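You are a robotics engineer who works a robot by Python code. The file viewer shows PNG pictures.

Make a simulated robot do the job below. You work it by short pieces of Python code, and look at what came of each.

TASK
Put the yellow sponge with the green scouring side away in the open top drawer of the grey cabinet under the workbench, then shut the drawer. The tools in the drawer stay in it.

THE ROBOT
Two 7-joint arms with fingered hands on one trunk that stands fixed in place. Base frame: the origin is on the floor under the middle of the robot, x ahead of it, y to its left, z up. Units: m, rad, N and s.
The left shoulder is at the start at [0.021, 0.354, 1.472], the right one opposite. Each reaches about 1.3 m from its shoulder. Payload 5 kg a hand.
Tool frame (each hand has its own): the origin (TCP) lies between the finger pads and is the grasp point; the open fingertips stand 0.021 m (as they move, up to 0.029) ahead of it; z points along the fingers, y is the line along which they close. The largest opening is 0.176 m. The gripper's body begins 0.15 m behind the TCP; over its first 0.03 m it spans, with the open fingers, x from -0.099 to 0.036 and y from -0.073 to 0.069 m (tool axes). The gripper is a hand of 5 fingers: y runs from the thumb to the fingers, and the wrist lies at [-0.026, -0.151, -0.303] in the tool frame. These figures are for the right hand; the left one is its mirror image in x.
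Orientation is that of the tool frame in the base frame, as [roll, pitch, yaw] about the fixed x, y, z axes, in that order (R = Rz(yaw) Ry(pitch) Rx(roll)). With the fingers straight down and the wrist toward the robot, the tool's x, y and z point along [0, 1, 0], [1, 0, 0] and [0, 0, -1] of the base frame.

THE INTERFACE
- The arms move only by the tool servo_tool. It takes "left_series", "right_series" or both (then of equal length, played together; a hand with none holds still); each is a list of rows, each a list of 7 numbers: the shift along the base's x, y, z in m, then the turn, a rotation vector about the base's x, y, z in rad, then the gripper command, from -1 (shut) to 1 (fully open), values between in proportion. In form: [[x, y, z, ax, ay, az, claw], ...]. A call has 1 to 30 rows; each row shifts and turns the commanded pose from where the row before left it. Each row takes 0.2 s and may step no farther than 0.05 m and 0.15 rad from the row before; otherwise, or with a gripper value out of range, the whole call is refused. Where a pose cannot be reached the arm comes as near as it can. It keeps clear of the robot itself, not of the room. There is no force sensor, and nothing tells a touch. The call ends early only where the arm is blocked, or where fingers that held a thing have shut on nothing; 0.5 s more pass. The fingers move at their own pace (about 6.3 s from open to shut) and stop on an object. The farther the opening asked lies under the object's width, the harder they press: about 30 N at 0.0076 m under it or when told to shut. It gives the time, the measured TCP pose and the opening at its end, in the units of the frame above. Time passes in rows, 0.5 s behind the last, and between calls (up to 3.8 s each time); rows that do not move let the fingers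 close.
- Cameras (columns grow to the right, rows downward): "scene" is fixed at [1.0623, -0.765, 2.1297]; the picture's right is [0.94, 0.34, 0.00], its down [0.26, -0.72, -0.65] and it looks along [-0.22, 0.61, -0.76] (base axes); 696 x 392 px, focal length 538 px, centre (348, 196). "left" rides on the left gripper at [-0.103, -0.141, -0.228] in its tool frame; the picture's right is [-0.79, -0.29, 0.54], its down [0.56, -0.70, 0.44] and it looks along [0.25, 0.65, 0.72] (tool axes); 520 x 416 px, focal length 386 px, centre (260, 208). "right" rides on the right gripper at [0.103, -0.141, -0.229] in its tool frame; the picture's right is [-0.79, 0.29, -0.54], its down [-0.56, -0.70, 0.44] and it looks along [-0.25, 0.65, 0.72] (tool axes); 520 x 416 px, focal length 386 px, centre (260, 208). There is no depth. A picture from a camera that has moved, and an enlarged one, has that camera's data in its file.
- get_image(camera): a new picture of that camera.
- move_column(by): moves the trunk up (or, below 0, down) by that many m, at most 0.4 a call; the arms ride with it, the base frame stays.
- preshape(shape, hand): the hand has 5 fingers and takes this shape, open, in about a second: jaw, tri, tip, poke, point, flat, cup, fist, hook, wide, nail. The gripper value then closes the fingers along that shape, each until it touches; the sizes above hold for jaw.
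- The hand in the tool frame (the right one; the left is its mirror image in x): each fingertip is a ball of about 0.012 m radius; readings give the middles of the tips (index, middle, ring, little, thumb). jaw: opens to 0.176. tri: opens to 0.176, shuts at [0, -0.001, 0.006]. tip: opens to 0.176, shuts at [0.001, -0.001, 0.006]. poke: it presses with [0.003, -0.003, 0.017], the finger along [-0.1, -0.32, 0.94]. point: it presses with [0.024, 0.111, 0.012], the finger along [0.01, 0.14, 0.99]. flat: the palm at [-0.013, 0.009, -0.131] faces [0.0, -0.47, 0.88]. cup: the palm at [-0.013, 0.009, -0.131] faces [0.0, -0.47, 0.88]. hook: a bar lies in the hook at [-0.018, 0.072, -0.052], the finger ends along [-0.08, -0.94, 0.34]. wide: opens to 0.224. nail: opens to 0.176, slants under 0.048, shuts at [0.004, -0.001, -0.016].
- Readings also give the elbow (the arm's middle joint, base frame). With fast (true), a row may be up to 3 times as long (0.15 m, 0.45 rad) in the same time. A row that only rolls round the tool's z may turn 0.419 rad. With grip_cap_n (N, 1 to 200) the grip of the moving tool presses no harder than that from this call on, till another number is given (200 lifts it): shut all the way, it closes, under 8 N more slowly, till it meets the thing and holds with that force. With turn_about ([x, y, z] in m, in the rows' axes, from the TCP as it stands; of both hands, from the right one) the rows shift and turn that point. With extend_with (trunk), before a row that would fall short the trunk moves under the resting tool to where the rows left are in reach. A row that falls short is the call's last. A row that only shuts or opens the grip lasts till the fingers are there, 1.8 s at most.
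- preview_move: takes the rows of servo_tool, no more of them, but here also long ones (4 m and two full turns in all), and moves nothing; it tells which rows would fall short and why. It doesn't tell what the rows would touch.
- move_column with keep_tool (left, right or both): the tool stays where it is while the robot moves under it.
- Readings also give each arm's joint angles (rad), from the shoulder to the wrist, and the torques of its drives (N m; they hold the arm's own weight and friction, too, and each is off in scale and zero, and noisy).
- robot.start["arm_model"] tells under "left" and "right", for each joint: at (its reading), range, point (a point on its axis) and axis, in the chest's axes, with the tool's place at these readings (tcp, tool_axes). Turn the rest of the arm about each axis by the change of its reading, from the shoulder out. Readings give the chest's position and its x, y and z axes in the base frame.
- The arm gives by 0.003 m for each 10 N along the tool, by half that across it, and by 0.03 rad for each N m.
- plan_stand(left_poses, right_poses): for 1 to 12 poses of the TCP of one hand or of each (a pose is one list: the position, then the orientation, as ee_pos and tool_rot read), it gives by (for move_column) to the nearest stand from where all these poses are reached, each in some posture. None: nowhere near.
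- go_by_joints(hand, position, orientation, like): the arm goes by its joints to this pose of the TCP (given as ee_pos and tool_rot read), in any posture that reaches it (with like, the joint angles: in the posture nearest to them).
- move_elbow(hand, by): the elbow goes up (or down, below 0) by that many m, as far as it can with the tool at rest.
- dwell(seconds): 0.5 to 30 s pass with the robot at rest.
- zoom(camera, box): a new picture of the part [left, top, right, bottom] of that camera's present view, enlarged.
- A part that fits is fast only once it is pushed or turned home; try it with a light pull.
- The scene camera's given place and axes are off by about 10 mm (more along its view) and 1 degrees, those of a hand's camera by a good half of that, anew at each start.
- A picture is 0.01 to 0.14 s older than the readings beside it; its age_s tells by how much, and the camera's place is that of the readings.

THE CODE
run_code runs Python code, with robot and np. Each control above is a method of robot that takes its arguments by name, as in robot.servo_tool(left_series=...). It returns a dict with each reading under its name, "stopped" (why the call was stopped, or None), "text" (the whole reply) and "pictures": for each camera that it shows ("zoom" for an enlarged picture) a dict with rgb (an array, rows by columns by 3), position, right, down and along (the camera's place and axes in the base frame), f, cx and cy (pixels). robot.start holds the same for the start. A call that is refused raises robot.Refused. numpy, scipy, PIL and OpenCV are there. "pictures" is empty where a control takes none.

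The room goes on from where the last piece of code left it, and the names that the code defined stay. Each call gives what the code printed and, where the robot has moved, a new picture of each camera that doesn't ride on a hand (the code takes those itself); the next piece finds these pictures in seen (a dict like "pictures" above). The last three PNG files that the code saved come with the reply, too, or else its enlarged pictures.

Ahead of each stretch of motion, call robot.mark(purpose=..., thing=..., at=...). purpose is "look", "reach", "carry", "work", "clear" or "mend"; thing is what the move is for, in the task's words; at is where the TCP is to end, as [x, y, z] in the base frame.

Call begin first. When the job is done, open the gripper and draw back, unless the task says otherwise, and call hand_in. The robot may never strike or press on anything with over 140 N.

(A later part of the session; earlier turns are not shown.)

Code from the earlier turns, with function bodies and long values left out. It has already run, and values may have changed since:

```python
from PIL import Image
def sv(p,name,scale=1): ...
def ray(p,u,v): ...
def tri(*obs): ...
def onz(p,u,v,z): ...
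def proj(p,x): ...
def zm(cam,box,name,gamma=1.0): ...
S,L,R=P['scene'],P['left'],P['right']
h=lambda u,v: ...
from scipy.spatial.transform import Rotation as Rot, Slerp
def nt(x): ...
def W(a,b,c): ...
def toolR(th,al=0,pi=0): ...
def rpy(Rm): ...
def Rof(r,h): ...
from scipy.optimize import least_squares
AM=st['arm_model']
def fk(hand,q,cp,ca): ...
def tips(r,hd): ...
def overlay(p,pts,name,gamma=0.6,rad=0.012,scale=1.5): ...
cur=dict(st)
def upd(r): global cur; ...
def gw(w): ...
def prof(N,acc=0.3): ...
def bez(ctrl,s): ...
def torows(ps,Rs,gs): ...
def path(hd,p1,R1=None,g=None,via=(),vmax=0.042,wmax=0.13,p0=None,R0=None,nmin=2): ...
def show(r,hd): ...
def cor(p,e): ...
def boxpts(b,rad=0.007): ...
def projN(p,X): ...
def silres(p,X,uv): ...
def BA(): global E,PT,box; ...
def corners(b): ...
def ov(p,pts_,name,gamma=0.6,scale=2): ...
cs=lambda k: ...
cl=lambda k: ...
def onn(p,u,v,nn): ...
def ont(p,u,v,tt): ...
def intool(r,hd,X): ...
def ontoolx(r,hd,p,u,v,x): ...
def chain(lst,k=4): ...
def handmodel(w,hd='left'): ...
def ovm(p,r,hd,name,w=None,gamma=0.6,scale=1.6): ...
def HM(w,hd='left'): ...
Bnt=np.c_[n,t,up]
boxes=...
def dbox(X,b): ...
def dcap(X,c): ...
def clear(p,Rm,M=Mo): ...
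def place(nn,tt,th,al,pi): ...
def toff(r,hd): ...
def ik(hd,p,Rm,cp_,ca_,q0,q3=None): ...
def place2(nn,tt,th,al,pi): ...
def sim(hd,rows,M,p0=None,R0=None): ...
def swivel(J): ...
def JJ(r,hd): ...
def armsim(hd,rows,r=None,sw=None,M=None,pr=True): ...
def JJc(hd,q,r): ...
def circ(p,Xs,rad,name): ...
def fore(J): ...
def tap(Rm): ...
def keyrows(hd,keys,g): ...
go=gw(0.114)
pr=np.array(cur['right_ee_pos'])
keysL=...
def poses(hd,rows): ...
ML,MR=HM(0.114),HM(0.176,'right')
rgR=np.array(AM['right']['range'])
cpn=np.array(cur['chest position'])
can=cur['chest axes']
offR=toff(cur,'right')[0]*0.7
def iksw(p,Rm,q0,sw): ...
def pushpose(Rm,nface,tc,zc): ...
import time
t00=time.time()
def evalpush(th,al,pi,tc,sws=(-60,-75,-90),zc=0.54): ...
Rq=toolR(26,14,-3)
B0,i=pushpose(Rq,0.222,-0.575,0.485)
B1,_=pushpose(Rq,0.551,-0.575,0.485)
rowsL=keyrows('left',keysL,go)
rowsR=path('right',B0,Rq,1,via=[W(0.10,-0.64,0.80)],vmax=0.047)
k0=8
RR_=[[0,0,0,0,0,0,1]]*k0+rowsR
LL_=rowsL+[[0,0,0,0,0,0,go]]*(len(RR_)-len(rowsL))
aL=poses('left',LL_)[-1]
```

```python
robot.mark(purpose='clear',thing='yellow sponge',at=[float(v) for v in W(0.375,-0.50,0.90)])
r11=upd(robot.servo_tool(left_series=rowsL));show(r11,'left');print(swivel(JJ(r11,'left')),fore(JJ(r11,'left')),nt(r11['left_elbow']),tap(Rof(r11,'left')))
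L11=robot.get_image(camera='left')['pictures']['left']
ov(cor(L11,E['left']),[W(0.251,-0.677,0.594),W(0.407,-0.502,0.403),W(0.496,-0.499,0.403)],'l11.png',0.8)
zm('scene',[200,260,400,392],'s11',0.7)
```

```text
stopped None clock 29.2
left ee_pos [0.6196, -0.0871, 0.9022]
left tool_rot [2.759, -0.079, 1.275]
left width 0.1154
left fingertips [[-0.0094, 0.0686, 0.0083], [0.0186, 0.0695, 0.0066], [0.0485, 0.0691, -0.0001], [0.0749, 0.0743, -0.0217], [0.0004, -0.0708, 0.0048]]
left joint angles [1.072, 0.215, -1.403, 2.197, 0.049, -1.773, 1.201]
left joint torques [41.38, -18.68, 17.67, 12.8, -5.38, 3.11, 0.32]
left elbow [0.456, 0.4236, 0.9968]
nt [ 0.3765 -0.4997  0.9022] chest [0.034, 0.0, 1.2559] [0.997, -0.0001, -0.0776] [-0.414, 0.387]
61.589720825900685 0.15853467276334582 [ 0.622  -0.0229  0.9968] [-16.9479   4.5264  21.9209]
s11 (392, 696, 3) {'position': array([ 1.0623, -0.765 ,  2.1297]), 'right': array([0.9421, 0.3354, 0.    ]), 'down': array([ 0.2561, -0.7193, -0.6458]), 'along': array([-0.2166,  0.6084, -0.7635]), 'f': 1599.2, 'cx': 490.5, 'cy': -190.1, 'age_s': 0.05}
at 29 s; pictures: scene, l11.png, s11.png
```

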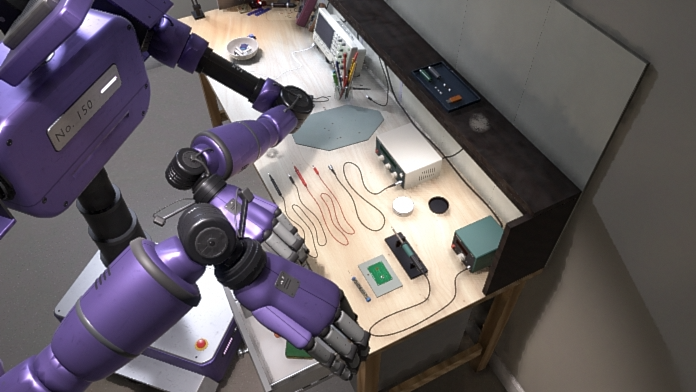

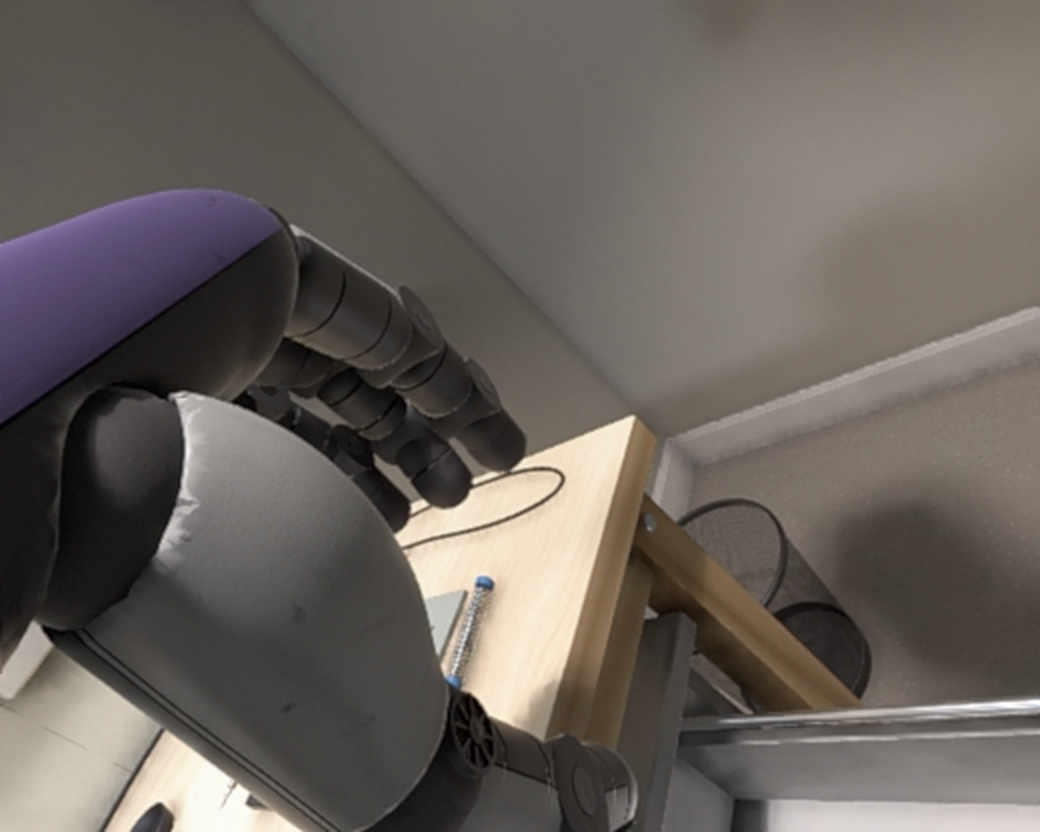

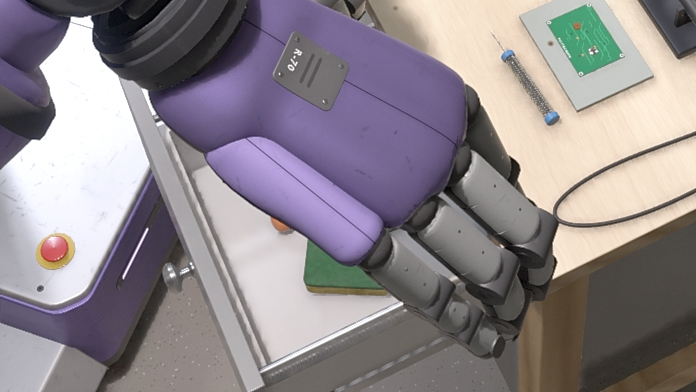

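```python
rowsR=path('right',B0,Rq,1,via=[W(0.085,-0.69,0.80)],vmax=0.047)
XL=ML[:,:3]@Rof(cur,'left').T+cur['left_ee_pos']
ds=[round(float((np.linalg.norm(XL[:,None]-(MR[:,:3]@b_[1].T+b_[0])[None],axis=2)-ML[:,3][:,None]-MR[:,3][None]).min()),2) for b_ in poses('right',rowsR)];print(ds)
cl_=[round(float(min(clear(*b_,MR).values())),3) for b_ in poses('right',rowsR)];print(cl_)
pv=robot.preview_move(right_series=rowsR+[list((B1-B0)/5)+[0,0,0,1]]*5);print(pv['text'][:200])
if min(ds)>0.06 and min(cl_)>0.02 and 'every row is in reach' in pv['text']:
    robot.mark(purpose='reach',thing='top drawer',at=[float(v) for v in B0])
    r12=upd(robot.servo_tool(right_series=rowsR));show(r12,'right');print(swivel(JJ(r12,'right')),nt(r12['right_elbow']),tap(Rof(r12,'right')),'left',nt(r12['left_ee_pos']),fore(JJ(r12,'left')))
    R12=robot.get_image(camera='right')['pictures']['right']
    ov(cor(R12,E['right']),[W(0.251,-0.677,0.594),W(0.567,-0.677,0.594),W(0.549,-0.677,0.375)]+list(tips(cur,'right')),'r12.png',0.8)
    zm('scene',[200,260,400,392],'s12',0.7)
```

```text
[0.2, 0.2, 0.19, 0.19, 0.19, 0.2, 0.19, 0.18, 0.16, 0.15, 0.14, 0.14, 0.15, 0.17, 0.2, 0.22, 0.25, 0.27, 0.29, 0.3, 0.31]
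[0.343, 0.332, 0.314, 0.293, 0.27, 0.249, 0.234, 0.225, 0.223, 0.222, 0.179, 0.137, 0.097, 0.062, 0.035, 0.032, 0.033, 0.033, 0.031, 0.03, 0.029]
every row is in reach
right fingertips at the last pose, as now bent (base frame): [[0.76, -0.001, 0.468], [0.772, -0.027, 0.459], [0.787, -0.053, 0.459], [0.8, -0.085, 0.484], [0.585, -0.102, 0.476]]
stopped None clock 34.4
right ee_pos [0.4441, -0.2904, 0.475]
right tool_rot [-3.097, -0.243, 2.026]
right width 0.176
right fingertips [[0.011, 0.1001, 0.0056], [-0.0191, 0.1005, 0.007], [-0.0479, 0.101, 0.0004], [-0.0742, 0.0983, -0.0321], [-0.0001, -0.1003, 0.0045]]
right joint angles [0.419, 1.077, -1.288, 1.998, -2.819, 0.501, -2.201]
right joint torques [34.04, 23.47, 14.03, 33.64, -2.08, -4.96, -0.09]
right elbow [0.1398, -0.7752, 1.01]
nt [ 0.1087 -0.5194  0.475 ] chest [0.0335, 0.0, 1.2555] [0.997, 0.0, -0.0772] [-0.414, 0.387]
-94.88904786514306 [-0.4493 -0.647   1.01  ] [26.0812 13.9229 -2.555 ] left [ 0.3765 -0.5     0.9022] 0.15814477891259532
s12 (392, 696, 3) {'position': array([ 1.0623, -0.765 ,  2.1297]), 'right': array([0.9421, 0.3354, 0.    ]), 'down': array([ 0.2561, -0.7193, -0.6458]), 'along': array([-0.2166,  0.6084, -0.7635]), 'f': 1599.2, 'cx': 490.5, 'cy': -190.1, 'age_s': 0.065}
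at 34 s; pictures: scene, r12.png, s12.png
```

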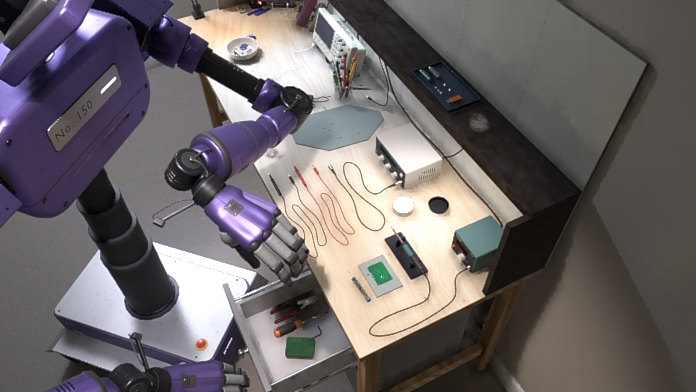

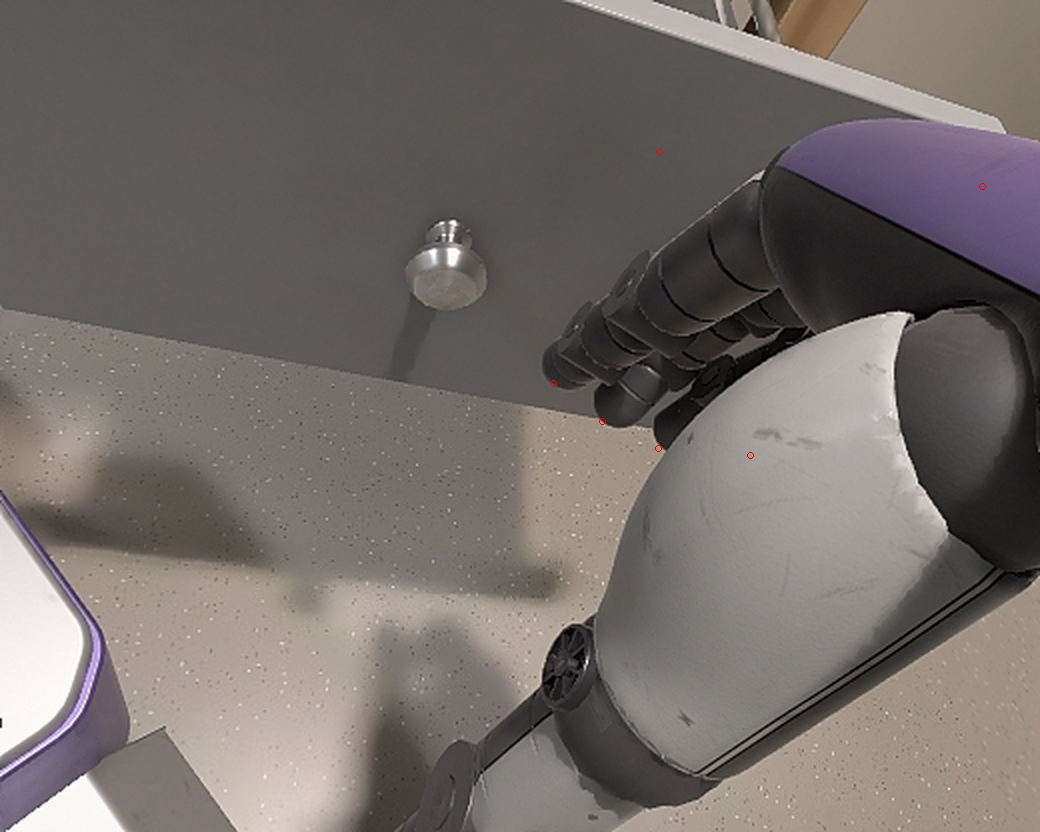

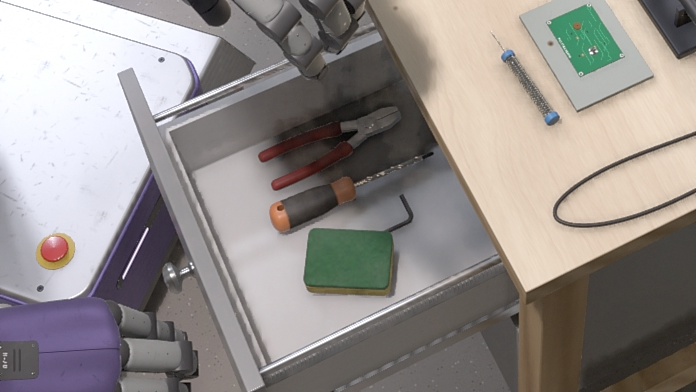

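```python
B1=W(0.437,-0.5194,0.475)
rows=path('right',B1,None,1,vmax=0.02)
pv=robot.preview_move(right_series=rows);print(len(rows),pv['text'][:200])
if 'every row is in reach' in pv['text']:
    robot.mark(purpose='work',thing='top drawer',at=[float(v) for v in B1])
    r13=upd(robot.servo_tool(right_series=rows));show(r13,'right');print(swivel(JJ(r13,'right')),nt(r13['right_elbow']),tap(Rof(r13,'right')),tips(cur,'right')@Bnt)
    R13=robot.get_image(camera='right')['pictures']['right'];ov(R13,[],'r13.png',0.7)
    zm('left',[280,250,440,416],'l13',0.55)
    zm('scene',[260,290,400,392],'s13',0.55)
```

```text
21 every row is in reach
right fingertips at the last pose, as now bent (base frame): [[0.759, -0.002, 0.468], [0.772, -0.028, 0.459], [0.786, -0.054, 0.459], [0.8, -0.085, 0.484], [0.585, -0.102, 0.476]
stopped None clock 39.1
right ee_pos [0.6762, -0.0566, 0.4744]
right tool_rot [-3.09, -0.242, 2.026]
right width 0.1757
right fingertips [[0.011, 0.1001, 0.0056], [-0.0191, 0.1005, 0.007], [-0.0479, 0.101, 0.0004], [-0.0742, 0.0983, -0.0321], [-0.0001, -0.1003, 0.0045]]
right joint angles [0.778, 0.517, -1.36, 1.529, -2.536, 0.693, -2.365]
right joint torques [63.96, -1.4, 19.18, 32.97, -2.2, -5.59, -0.03]
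right elbow [0.3373, -0.5706, 0.9193]
nt [ 0.4381 -0.5182  0.4744] chest [0.0338, -0.0001, 1.2555] [0.997, 0.0, -0.0775] [-0.414, 0.387]
-69.61566796112038 [-0.165  -0.642   0.9193] [26.0812 13.8656 -2.956 ] [[ 0.5367 -0.5379  0.4666]
 [ 0.5277 -0.5654  0.458 ]
 [ 0.5189 -0.5936  0.4575]
 [ 0.5071 -0.6248  0.4828]
 [ 0.3431 -0.4859  0.475 ]]
l13 (416, 520, 3) {'position': array([ 0.3801, -0.1374,  1.0505]), 'right': array([-0.2744, -0.6864, -0.6735]), 'down': array([-0.2903,  0.7268, -0.6225]), 'along': array([ 0.9167,  0.0247, -0.3987]), 'f': 967.7, 'cx': 9.4, 'cy': -105.3, 'age_s': 0.018}
s13 (392, 696, 3) {'position': array([ 1.0623, -0.765 ,  2.1297]), 'right': array([0.9421, 0.3354, 0.    ]), 'down': array([ 0.2561, -0.7193, -0.6458]), 'along': array([-0.2166,  0.6084, -0.7635]), 'f': 2069.6, 'cx': 417.2, 'cy': -361.3, 'age_s': 0.046}
at 39 s; pictures: scene, r13.png, l13.png, s13.png
```

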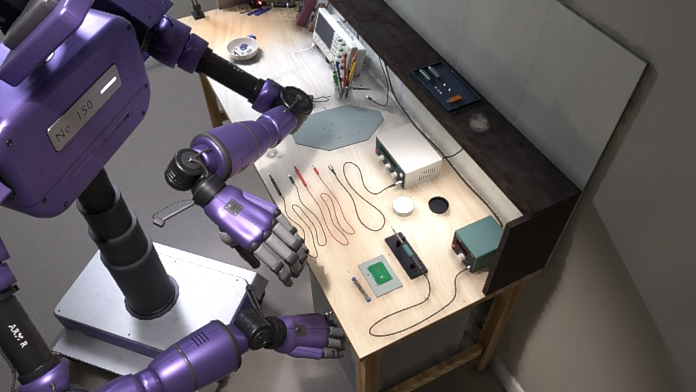

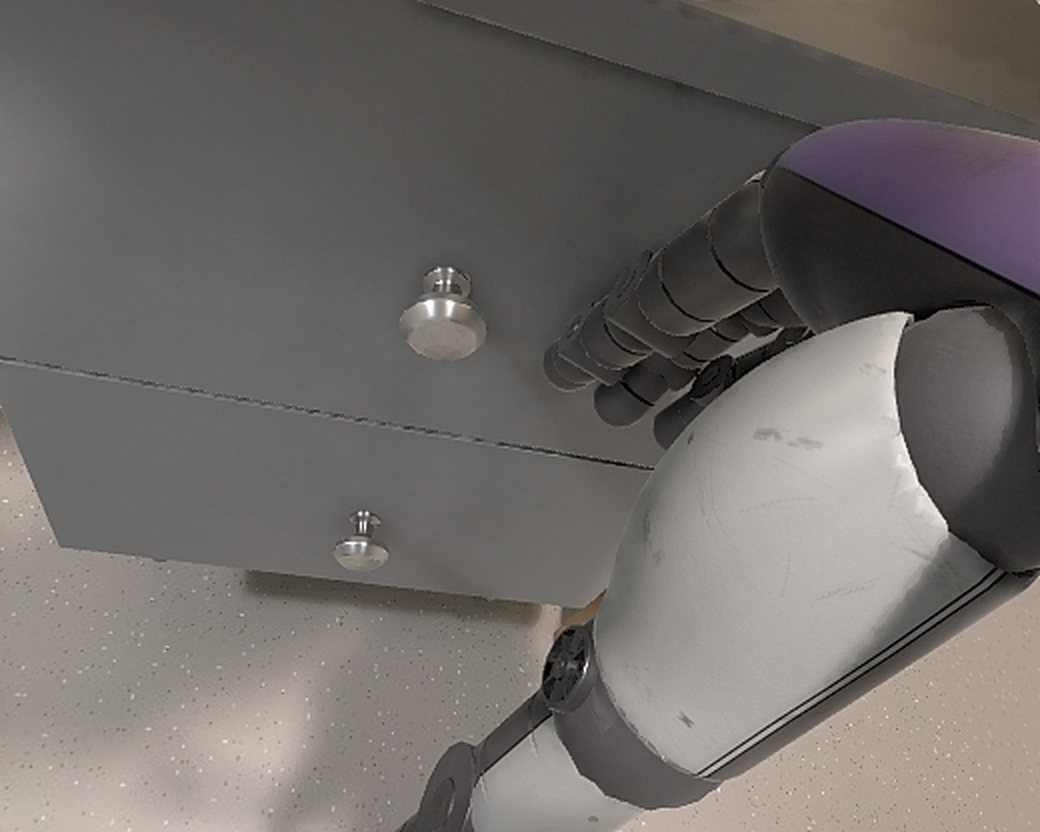

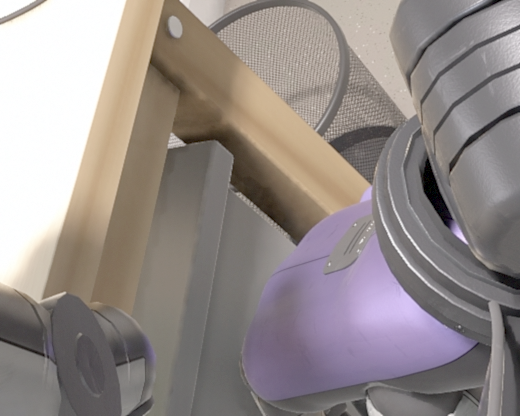

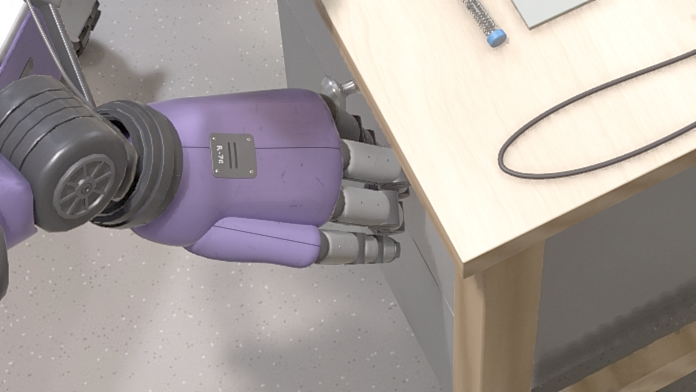

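```python
zm('right',[150,110,290,300],'r13_s',0.6)
zm('scene',[310,300,375,375],'s13_s',0.45)
zm('right',[0,160,87,230],'r13_t',0.6)
```

```text
r13_s (416, 520, 3) {'position': array([ 0.5414, -0.0746,  0.7283]), 'right': array([ 0.6744, -0.6655,  0.3198]), 'down': array([-0.4557, -0.7159, -0.5289]), 'along': array([ 0.581 ,  0.211 , -0.7861]), 'f': 845.5, 'cx': 347.6, 'cy': 214.6, 'age_s': 0.051}
s13_s (392, 696, 3) {'position': array([ 1.0623, -0.765 ,  2.1297]), 'right': array([0.9421, 0.3354, 0.    ]), 'down': array([ 0.2561, -0.7193, -0.6458]), 'along': array([-0.2166,  0.6084, -0.7635]), 'f': 2814.6, 'cx': 376.7, 'cy': -543.6, 'age_s': 0.046}
r13_t (416, 520, 3) {'position': array([ 0.5414, -0.0746,  0.7283]), 'right': array([ 0.6744, -0.6655,  0.3198]), 'down': array([-0.4557, -0.7159, -0.5289]), 'along': array([ 0.581 ,  0.211 , -0.7861]), 'f': 2294.8, 'cx': 1545.1, 'cy': 285.3, 'age_s': 0.051}
at 39 s; pictures: r13_s.png, s13_s.png, r13_t.png
```

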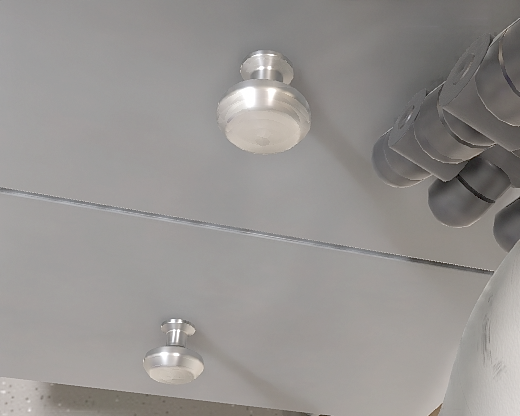

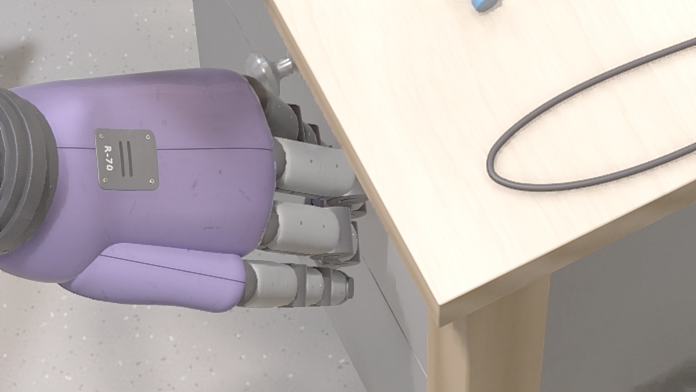

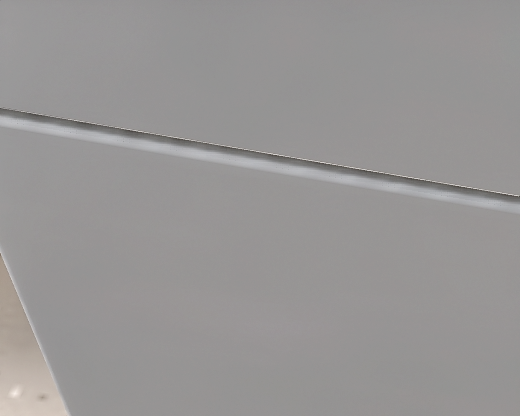

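```python
print('knob before/after',nt(onz(cs('s_dr2'),163,182,0.484)),nt(onz(cs('s13_s'),262,79,0.484)))
B2=W(0.24,-0.56,0.52)
rows=path('right',B2,None,1,via=[W(0.33,-0.52,0.478)],vmax=0.04)
pv=robot.preview_move(right_series=rows);print(len(rows),pv['text'][:100])
if 'every row is in reach' in pv['text']:
    robot.mark(purpose='clear',thing='top drawer',at=[float(v) for v in B2])
    r14=upd(robot.servo_tool(right_series=rows));show(r14,'right')
    R14=robot.get_image(camera='right')['pictures']['right'];ov(R14,[],'r14.png',0.7)
    zm('scene',[310,300,375,375],'s14_s',0.45)
    Sn=robot.get_image(camera='scene')['pictures']['scene']
    Image.fromarray(np.vstack([np.asarray(S['rgb']),np.asarray(Sn['rgb'])]).astype(np.uint8)).resize((1044,1176),Image.LANCZOS).save('cmp.png')
```

```text
knob before/after [ 0.2264 -0.4816  0.484 ] [ 0.5248 -0.4834  0.484 ]
7 every row is in reach
right fingertips at the last pose, as now bent (base frame): [[0.649, -0.172, 
stopped None clock 40.9
right ee_pos [0.5651, -0.2271, 0.5221]
right tool_rot [-3.099, -0.245, 2.026]
right width 0.1758
right fingertips [[0.011, 0.1001, 0.0056], [-0.0191, 0.1005, 0.007], [-0.0479, 0.101, 0.0004], [-0.0742, 0.0983, -0.0321], [-0.0001, -0.1003, 0.0045]]
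right joint angles [0.67, 0.929, -1.337, 1.909, -2.564, 0.628, -2.325]
right joint torques [48.42, 14.84, 19.75, 32.35, -2.54, -5.41, 0.0]
right elbow [0.2295, -0.7325, 0.9914]
nt [ 0.239  -0.5602  0.5221] chest [0.0338, 0.0, 1.2555] [0.997, 0.0, -0.0775] [-0.414, 0.387]
s14_s (392, 696, 3) {'position': array([ 1.0623, -0.765 ,  2.1297]), 'right': array([0.9421, 0.3354, 0.    ]), 'down': array([ 0.2561, -0.7193, -0.6458]), 'along': array([-0.2166,  0.6084, -0.7635]), 'f': 2814.6, 'cx': 376.7, 'cy': -543.6, 'age_s': 0.052}
at 41 s; pictures: scene, r14.png, s14_s.png, cmp.png
```

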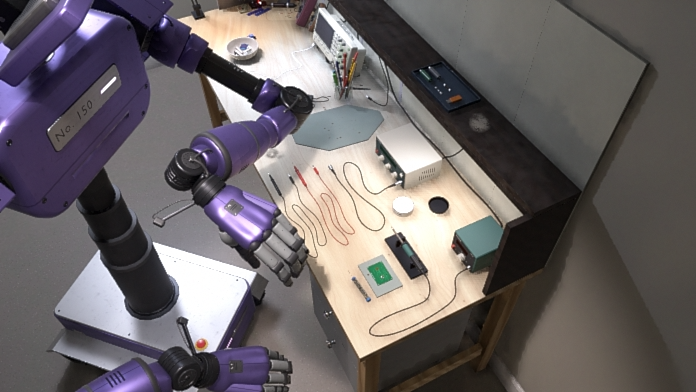

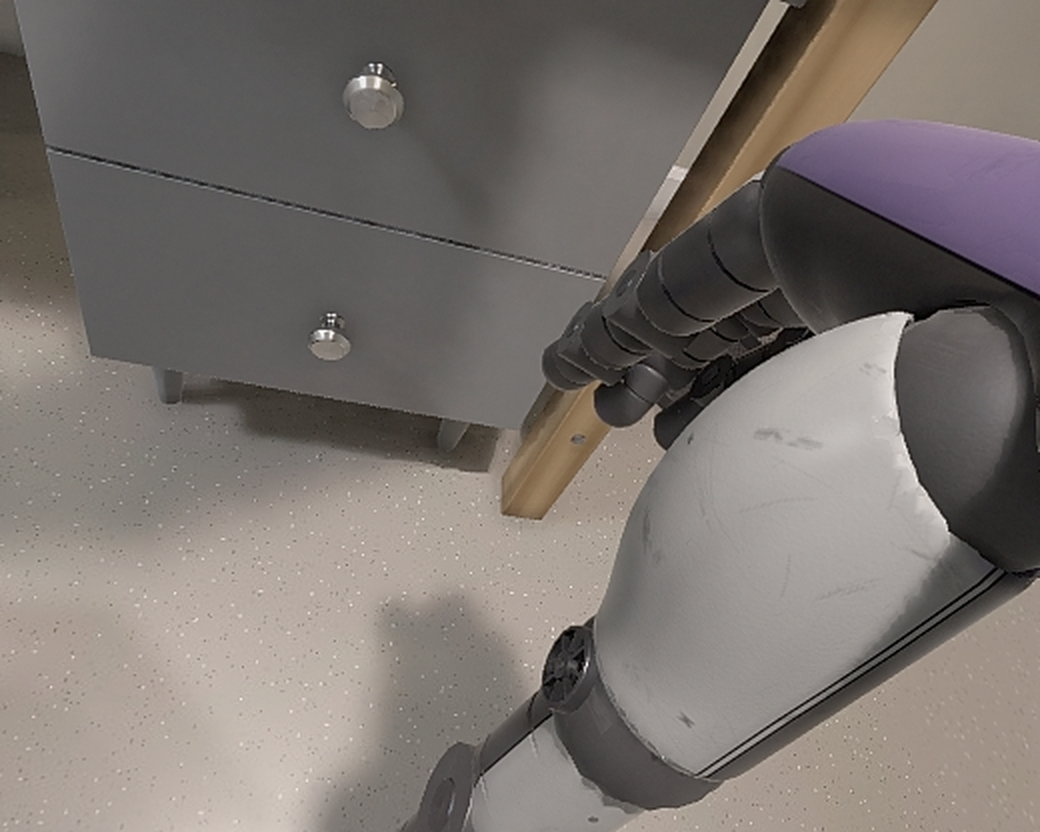

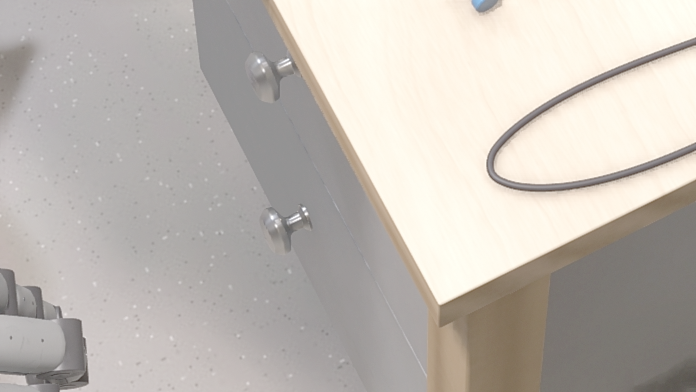

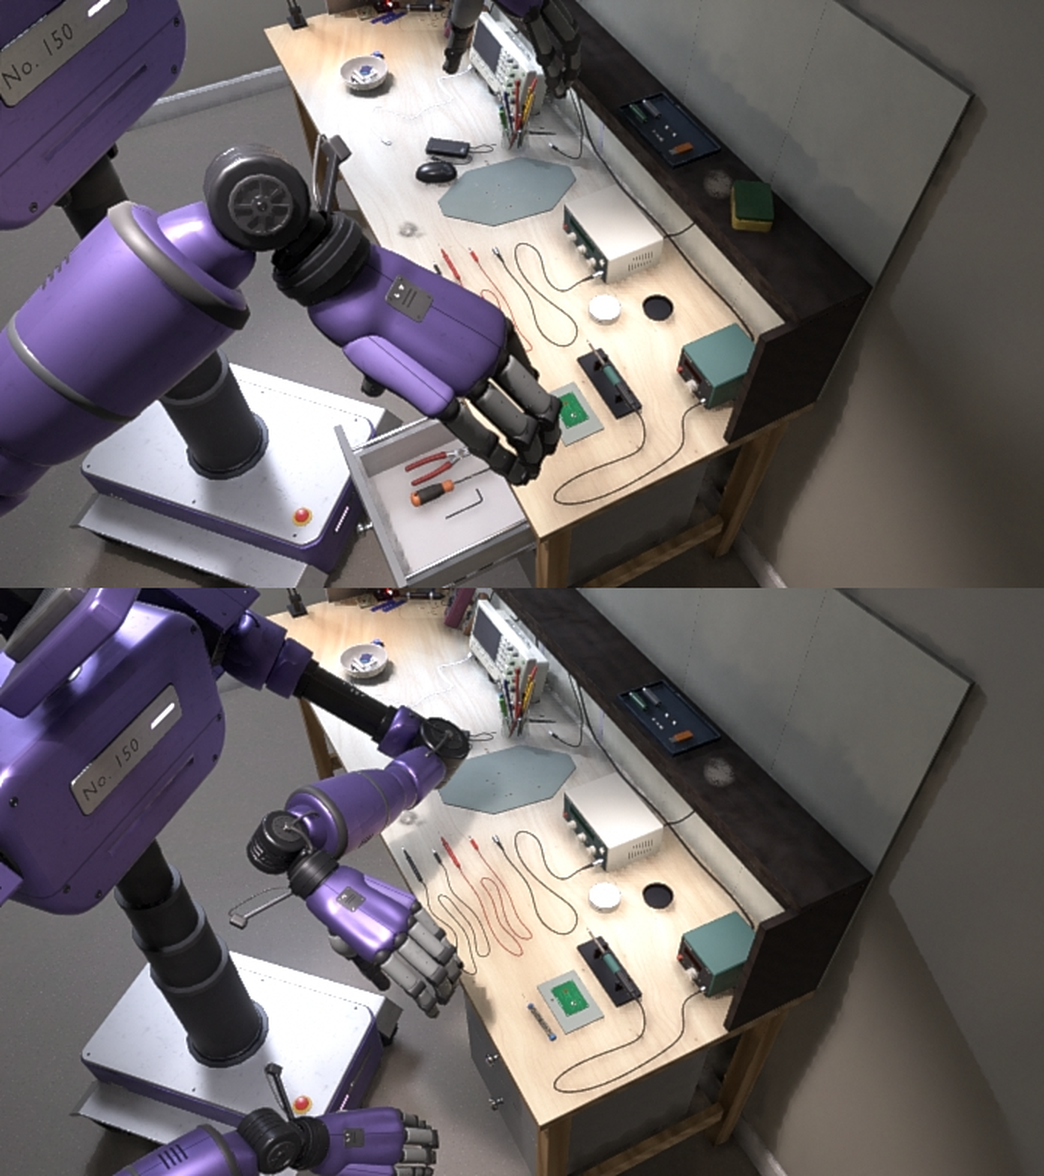

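Request:
hand_in()

```text
Handed in.
```

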